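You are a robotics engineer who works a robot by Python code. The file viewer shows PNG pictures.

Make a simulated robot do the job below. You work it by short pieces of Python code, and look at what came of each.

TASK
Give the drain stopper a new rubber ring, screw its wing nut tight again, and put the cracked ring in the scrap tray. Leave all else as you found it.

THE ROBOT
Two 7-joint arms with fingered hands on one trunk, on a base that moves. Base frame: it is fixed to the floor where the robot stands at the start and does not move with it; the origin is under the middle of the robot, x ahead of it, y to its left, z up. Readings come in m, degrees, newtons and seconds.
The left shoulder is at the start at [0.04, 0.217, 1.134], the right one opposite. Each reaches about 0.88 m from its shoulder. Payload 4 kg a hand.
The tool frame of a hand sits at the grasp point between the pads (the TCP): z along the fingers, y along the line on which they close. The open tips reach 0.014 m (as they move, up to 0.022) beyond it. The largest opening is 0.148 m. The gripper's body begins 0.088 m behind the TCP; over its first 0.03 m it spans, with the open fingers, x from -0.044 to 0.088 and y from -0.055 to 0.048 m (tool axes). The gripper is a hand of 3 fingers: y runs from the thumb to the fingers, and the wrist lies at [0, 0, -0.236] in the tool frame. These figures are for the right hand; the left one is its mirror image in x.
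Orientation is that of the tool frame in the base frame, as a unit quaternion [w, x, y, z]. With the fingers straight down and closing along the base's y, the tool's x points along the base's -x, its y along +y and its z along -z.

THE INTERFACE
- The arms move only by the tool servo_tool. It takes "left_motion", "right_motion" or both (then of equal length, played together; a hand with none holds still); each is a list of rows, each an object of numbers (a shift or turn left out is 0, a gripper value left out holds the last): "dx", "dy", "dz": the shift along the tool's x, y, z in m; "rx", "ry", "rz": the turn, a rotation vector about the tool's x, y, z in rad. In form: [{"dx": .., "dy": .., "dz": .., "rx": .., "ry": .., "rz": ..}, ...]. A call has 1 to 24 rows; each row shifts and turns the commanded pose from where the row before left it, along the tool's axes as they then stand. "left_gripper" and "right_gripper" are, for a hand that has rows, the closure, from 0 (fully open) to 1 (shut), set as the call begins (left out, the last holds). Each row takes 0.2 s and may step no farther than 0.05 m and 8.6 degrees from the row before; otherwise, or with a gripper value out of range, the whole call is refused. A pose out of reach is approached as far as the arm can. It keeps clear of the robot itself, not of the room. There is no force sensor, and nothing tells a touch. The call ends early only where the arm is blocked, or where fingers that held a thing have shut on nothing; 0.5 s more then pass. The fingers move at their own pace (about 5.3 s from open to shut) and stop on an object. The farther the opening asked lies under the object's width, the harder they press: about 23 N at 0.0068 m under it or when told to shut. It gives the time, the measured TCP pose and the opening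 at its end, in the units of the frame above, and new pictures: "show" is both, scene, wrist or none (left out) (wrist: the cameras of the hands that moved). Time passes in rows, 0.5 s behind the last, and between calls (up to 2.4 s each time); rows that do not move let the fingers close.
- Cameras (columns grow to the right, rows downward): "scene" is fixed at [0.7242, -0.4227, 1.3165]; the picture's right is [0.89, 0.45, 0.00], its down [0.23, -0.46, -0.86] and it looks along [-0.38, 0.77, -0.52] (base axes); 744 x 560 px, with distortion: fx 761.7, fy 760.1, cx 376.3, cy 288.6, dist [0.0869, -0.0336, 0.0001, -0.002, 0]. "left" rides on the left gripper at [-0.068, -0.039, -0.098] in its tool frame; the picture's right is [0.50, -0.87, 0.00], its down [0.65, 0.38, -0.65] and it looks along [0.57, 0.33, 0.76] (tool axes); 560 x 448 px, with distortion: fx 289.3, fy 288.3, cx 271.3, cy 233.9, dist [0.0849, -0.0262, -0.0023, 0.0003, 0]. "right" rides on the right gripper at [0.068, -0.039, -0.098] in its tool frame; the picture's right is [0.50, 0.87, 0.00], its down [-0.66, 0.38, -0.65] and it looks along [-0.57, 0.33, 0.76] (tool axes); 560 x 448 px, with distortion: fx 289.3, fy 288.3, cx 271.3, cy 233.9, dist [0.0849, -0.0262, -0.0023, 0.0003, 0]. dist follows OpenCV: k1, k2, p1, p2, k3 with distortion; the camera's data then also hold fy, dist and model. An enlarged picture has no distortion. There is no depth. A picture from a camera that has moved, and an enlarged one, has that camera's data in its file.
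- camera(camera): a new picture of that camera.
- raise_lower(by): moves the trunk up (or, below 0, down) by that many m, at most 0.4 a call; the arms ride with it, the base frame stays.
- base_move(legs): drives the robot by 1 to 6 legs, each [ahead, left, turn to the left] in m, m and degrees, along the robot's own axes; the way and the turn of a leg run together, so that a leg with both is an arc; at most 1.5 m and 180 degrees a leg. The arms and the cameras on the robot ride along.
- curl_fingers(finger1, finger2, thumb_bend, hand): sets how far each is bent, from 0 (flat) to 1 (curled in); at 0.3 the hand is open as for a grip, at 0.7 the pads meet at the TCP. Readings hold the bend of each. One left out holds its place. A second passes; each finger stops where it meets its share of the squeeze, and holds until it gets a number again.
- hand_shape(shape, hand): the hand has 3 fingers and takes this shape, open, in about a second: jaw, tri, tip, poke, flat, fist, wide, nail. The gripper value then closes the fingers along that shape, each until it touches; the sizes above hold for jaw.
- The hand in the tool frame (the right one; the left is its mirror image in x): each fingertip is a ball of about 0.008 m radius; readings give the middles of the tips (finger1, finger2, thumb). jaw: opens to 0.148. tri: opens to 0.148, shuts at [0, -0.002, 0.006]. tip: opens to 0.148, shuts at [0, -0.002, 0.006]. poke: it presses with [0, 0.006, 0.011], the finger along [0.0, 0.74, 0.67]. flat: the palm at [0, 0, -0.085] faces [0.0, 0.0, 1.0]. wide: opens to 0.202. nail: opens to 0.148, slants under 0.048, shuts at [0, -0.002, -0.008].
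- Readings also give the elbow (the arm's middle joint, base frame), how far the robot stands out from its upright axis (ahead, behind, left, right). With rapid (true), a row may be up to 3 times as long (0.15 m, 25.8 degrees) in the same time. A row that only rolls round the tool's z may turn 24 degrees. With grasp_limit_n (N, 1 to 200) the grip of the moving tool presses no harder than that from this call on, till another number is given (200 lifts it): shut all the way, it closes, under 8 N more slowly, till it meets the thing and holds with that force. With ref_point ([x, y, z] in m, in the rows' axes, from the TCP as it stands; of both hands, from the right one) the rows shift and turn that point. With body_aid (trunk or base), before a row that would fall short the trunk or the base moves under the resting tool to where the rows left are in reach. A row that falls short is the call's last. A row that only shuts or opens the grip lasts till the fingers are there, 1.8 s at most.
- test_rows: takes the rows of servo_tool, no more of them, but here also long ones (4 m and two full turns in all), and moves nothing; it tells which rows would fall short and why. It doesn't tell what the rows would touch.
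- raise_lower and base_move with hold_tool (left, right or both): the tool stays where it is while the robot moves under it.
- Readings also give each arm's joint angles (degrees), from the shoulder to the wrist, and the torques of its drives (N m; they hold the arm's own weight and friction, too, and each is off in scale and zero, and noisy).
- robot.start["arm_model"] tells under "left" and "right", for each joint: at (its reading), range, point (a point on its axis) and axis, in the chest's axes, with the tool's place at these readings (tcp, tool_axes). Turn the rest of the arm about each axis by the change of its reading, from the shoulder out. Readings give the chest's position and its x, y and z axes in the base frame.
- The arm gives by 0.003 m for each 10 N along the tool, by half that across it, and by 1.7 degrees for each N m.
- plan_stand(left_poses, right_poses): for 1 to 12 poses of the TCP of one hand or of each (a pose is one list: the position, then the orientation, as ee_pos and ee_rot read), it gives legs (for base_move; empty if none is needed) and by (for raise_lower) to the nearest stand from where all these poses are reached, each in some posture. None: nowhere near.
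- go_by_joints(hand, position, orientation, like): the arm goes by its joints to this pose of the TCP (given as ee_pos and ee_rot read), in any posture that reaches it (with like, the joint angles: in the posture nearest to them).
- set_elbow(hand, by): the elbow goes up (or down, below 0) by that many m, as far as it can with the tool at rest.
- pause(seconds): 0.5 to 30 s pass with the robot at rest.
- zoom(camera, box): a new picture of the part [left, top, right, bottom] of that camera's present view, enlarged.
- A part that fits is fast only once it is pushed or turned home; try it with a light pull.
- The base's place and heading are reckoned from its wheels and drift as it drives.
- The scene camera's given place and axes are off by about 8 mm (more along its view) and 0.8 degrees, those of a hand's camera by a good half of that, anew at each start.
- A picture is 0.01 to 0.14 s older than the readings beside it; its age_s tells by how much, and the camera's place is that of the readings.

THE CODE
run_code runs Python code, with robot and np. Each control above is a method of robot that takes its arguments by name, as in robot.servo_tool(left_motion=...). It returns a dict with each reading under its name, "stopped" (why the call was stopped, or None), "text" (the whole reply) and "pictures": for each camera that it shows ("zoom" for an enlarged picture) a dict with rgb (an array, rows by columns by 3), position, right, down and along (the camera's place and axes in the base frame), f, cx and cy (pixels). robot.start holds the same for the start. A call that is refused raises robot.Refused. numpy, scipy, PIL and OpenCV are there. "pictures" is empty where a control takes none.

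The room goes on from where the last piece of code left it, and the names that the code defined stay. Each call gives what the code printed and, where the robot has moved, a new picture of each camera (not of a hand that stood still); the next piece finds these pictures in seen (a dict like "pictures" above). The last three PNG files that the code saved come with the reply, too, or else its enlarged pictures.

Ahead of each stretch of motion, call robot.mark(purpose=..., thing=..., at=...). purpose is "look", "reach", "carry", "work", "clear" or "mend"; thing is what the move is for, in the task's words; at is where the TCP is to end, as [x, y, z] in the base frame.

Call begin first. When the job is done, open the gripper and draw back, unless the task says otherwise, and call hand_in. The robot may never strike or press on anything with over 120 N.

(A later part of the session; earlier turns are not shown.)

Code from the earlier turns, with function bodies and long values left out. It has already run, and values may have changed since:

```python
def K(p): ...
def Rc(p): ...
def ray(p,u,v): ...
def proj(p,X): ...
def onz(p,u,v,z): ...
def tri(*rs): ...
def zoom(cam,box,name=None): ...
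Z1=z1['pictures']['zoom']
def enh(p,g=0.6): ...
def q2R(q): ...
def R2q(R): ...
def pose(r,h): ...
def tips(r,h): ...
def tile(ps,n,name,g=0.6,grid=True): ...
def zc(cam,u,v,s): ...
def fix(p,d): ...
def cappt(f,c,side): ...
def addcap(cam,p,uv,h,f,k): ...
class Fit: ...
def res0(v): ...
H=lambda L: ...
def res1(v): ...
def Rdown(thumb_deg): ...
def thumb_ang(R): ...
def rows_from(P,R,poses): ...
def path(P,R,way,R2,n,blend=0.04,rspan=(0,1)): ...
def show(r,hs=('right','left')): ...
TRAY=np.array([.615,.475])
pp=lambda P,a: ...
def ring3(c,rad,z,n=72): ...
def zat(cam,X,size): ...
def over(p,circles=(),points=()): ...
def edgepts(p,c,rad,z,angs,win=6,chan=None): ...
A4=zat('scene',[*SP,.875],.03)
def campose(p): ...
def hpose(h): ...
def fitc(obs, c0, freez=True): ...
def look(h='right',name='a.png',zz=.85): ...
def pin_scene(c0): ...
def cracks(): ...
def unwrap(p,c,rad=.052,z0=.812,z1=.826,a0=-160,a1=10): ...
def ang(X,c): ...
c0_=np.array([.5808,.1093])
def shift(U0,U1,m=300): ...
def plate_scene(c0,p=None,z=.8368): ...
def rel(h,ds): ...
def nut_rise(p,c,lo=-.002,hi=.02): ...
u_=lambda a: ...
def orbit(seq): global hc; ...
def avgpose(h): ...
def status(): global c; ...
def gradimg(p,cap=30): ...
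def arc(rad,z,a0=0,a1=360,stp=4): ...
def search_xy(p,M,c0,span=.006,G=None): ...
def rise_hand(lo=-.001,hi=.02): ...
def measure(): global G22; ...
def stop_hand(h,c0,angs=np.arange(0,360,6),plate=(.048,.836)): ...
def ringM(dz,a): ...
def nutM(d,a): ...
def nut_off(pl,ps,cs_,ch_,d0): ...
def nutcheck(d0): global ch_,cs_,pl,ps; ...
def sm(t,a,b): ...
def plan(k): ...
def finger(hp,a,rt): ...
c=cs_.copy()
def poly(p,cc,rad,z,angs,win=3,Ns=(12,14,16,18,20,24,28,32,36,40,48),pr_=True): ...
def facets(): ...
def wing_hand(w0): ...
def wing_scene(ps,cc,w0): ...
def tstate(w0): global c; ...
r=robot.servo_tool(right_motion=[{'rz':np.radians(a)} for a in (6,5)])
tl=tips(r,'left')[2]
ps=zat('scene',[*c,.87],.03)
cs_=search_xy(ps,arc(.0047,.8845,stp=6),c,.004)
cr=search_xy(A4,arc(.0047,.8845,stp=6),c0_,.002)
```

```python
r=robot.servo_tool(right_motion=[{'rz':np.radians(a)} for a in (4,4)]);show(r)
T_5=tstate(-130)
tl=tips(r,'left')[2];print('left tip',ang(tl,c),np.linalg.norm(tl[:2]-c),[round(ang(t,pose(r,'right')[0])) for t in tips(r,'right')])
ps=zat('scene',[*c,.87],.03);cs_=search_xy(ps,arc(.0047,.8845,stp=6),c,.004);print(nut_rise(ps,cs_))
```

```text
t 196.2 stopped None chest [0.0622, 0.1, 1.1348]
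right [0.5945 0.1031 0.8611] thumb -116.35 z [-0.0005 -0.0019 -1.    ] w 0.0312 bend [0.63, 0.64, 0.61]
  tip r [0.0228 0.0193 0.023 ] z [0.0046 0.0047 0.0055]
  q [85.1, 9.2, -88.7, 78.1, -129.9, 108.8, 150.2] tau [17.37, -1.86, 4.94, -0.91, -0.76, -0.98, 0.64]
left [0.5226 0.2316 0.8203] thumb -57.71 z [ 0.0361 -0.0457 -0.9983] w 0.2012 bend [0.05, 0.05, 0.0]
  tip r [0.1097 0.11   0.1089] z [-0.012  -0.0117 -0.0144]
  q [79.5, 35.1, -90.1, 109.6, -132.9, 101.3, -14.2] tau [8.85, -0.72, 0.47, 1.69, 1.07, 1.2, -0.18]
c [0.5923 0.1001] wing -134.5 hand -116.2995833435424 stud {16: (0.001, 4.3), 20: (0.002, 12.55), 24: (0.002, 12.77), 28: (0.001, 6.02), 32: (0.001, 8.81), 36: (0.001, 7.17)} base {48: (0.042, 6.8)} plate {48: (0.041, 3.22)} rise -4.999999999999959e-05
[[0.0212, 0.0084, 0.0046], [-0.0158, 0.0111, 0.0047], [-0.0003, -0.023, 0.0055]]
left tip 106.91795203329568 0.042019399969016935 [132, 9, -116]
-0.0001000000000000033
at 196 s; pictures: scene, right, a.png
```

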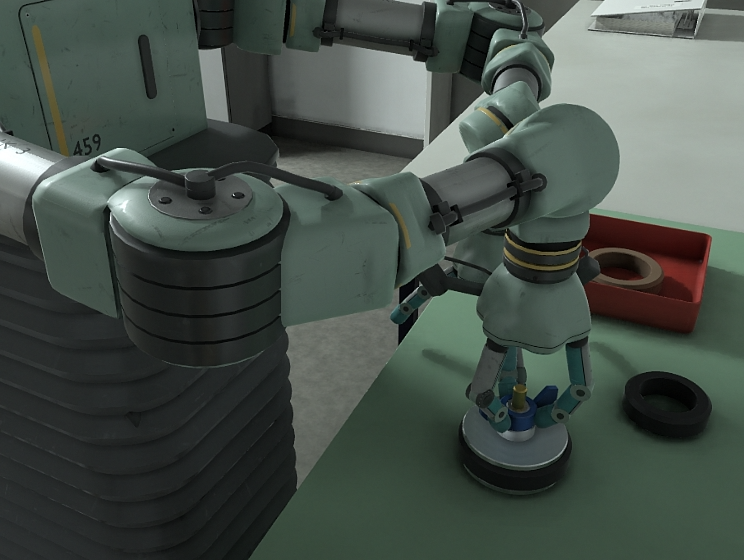

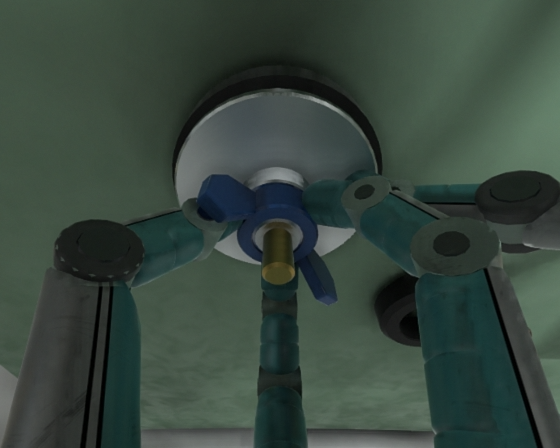

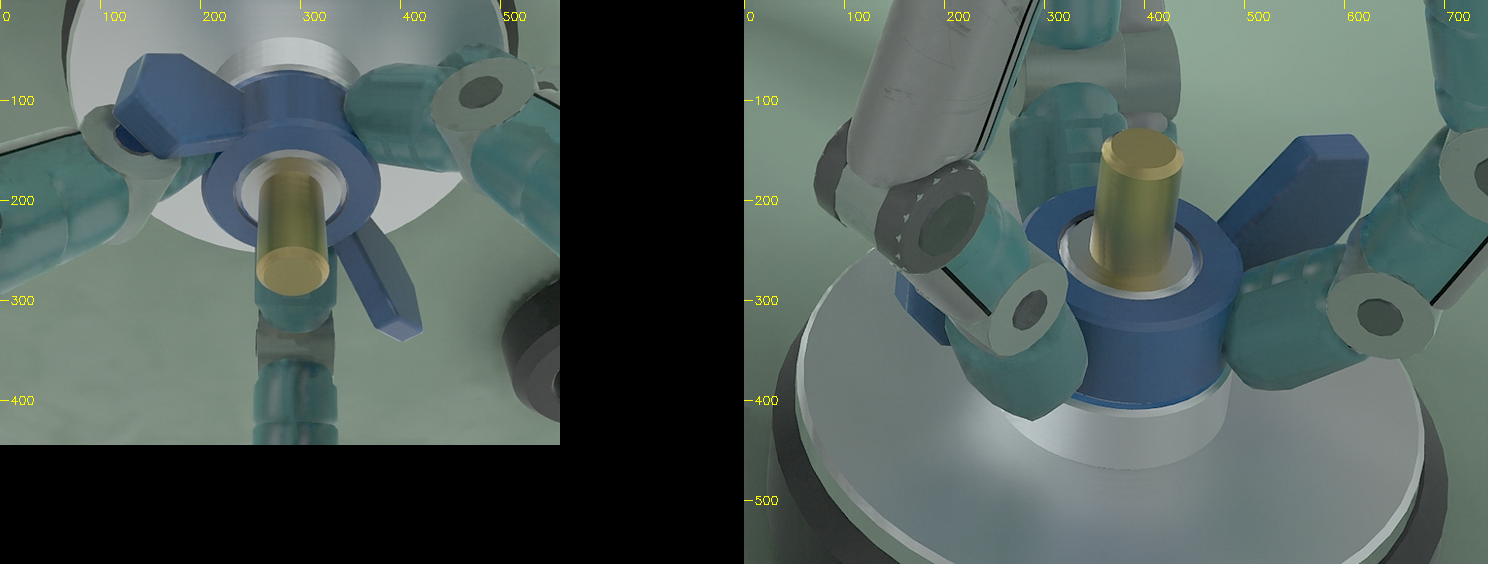

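```python
robot.mark(purpose='clear',thing='drain stopper',at=[.48,.29,.92])
Lr=rel('left',[[0,0,.010],[-.003,.006,.014],[-.008,.014,.016],[-.010,.017,.020],[-.010,.013,.020],[-.006,.008,.016],[-.003,.003,.010]])
Rr=rel('right',[[0,0,0],[-.001,0,.002],[-.001,0,.002],[0,0,.002],[0,0,.001],[0,0,0],[0,0,0]])
for k,a in ((3,3),(4,4),(5,3)): Rr[k]['rz']=np.radians(a)
r=robot.servo_tool(left_motion=Lr,right_motion=Rr);show(r)
robot.mark(purpose='clear',thing='wing nut',at=[.48,-.08,1.0])
r=robot.servo_tool(right_motion=[{},{}],right_gripper=0.0);print(r['right_grip_width'])
if r['right_grip_width']>.046:
    P,R=avgpose('right')
    r=robot.servo_tool(right_motion=path(P,R,[[P[0],P[1],.945],[.48,-.08,1.0]],R,13,blend=.03));show(r)
c,_=plate_scene(c);print(c)
ps=zat('scene',[*c,.84],.075);cs_=search_xy(ps,arc(.0047,.8845,stp=6),c,.004);print(cs_,nut_rise(ps,cs_))
tile([ps,Z1,zat('scene',[*TRAY,.83],.13),zat('right',[*c,.84],.075)],2,'a.png')
```

```text
t 198.2 stopped None chest [0.0647, 0.1006, 1.1336]
right [0.5951 0.1037 0.863 ] thumb -127.81 z [ 0.0025 -0.0051 -1.    ] w 0.0302 bend [0.64, 0.62, 0.61]
  tip r [0.0201 0.0235 0.0218] z [0.0044 0.0056 0.0046]
  q [84.4, 9.3, -87.2, 79.0, -132.0, 110.6, 161.4] tau [22.4, -1.76, 6.75, 0.93, 0.06, 0.05, -0.02]
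left [0.4834 0.2884 0.9219] thumb -58.2 z [-0.003   0.0033 -1.    ] w 0.2014 bend [0.05, 0.05, 0.0]
  tip r [0.1097 0.11   0.1089] z [-0.012  -0.0117 -0.0144]
  q [92.9, 44.1, -88.4, 120.3, -123.7, 112.8, -18.9] tau [16.02, -1.02, 5.41, -0.03, 0.05, 0.09, 0.07]
0.1479
t 203.6 stopped None chest [0.0645, 0.0998, 1.1335]
right [ 0.4795 -0.0815  0.9989] thumb -127.45 z [ 0.  0. -1.] w 0.1479 bend [0.3, 0.3, 0.3]
  tip r [0.0822 0.082  0.0816] z [0.0063 0.0055 0.0059]
  q [98.2, 42.3, -80.4, 118.2, -121.4, 124.9, 161.3] tau [17.11, -2.08, 5.73, -1.28, -0.09, 0.1, 0.07]
left [0.4841 0.2869 0.9227] thumb -58.2 z [-0.0036  0.0052 -1.    ] w 0.2014 bend [0.05, 0.05, 0.0]
  tip r [0.1097 0.11   0.1089] z [-0.012  -0.0117 -0.0144]
  q [92.9, 44.0, -88.5, 120.1, -123.7, 112.7, -19.0] tau [15.83, -0.79, 5.74, 0.37, 0.0, 0.02, 0.13]
[0.5951 0.1009]
[0.5958 0.1011] 4.999999999999623e-05
at 204 s; pictures: scene, right, left, a.png
```

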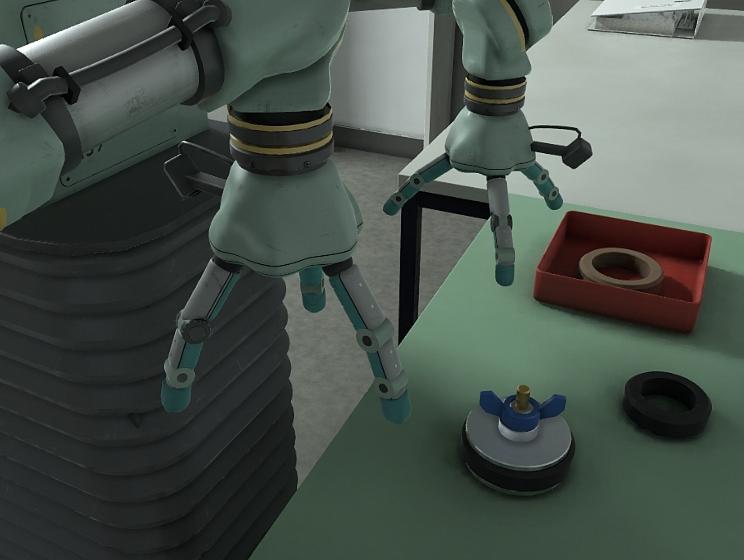

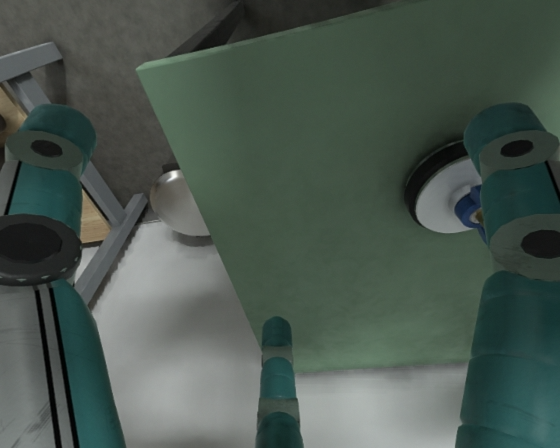

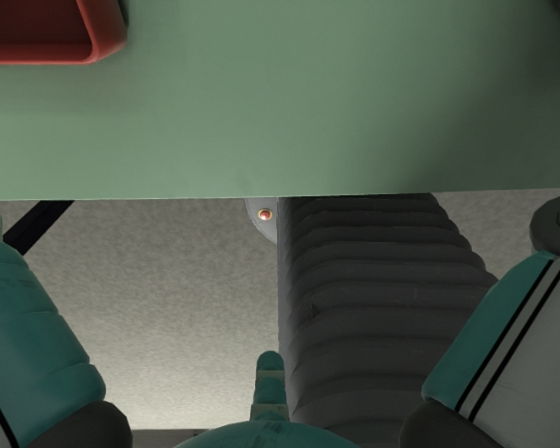

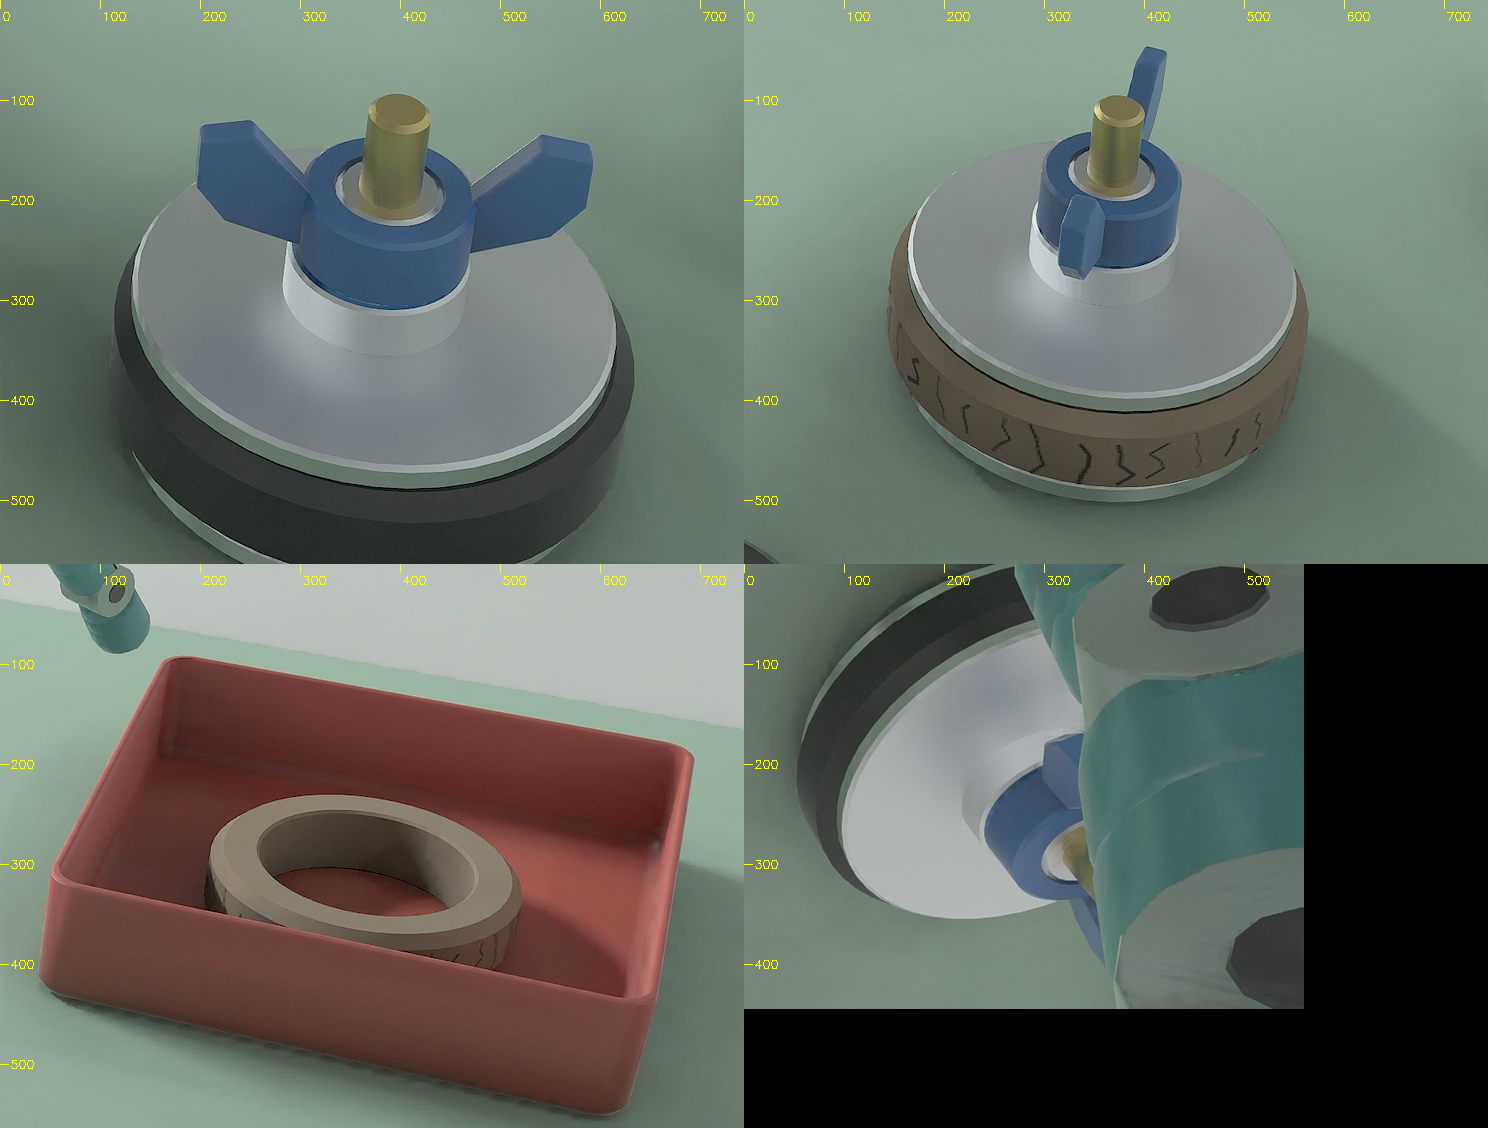

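Request:
hand_in()

```text
Handed in.
```

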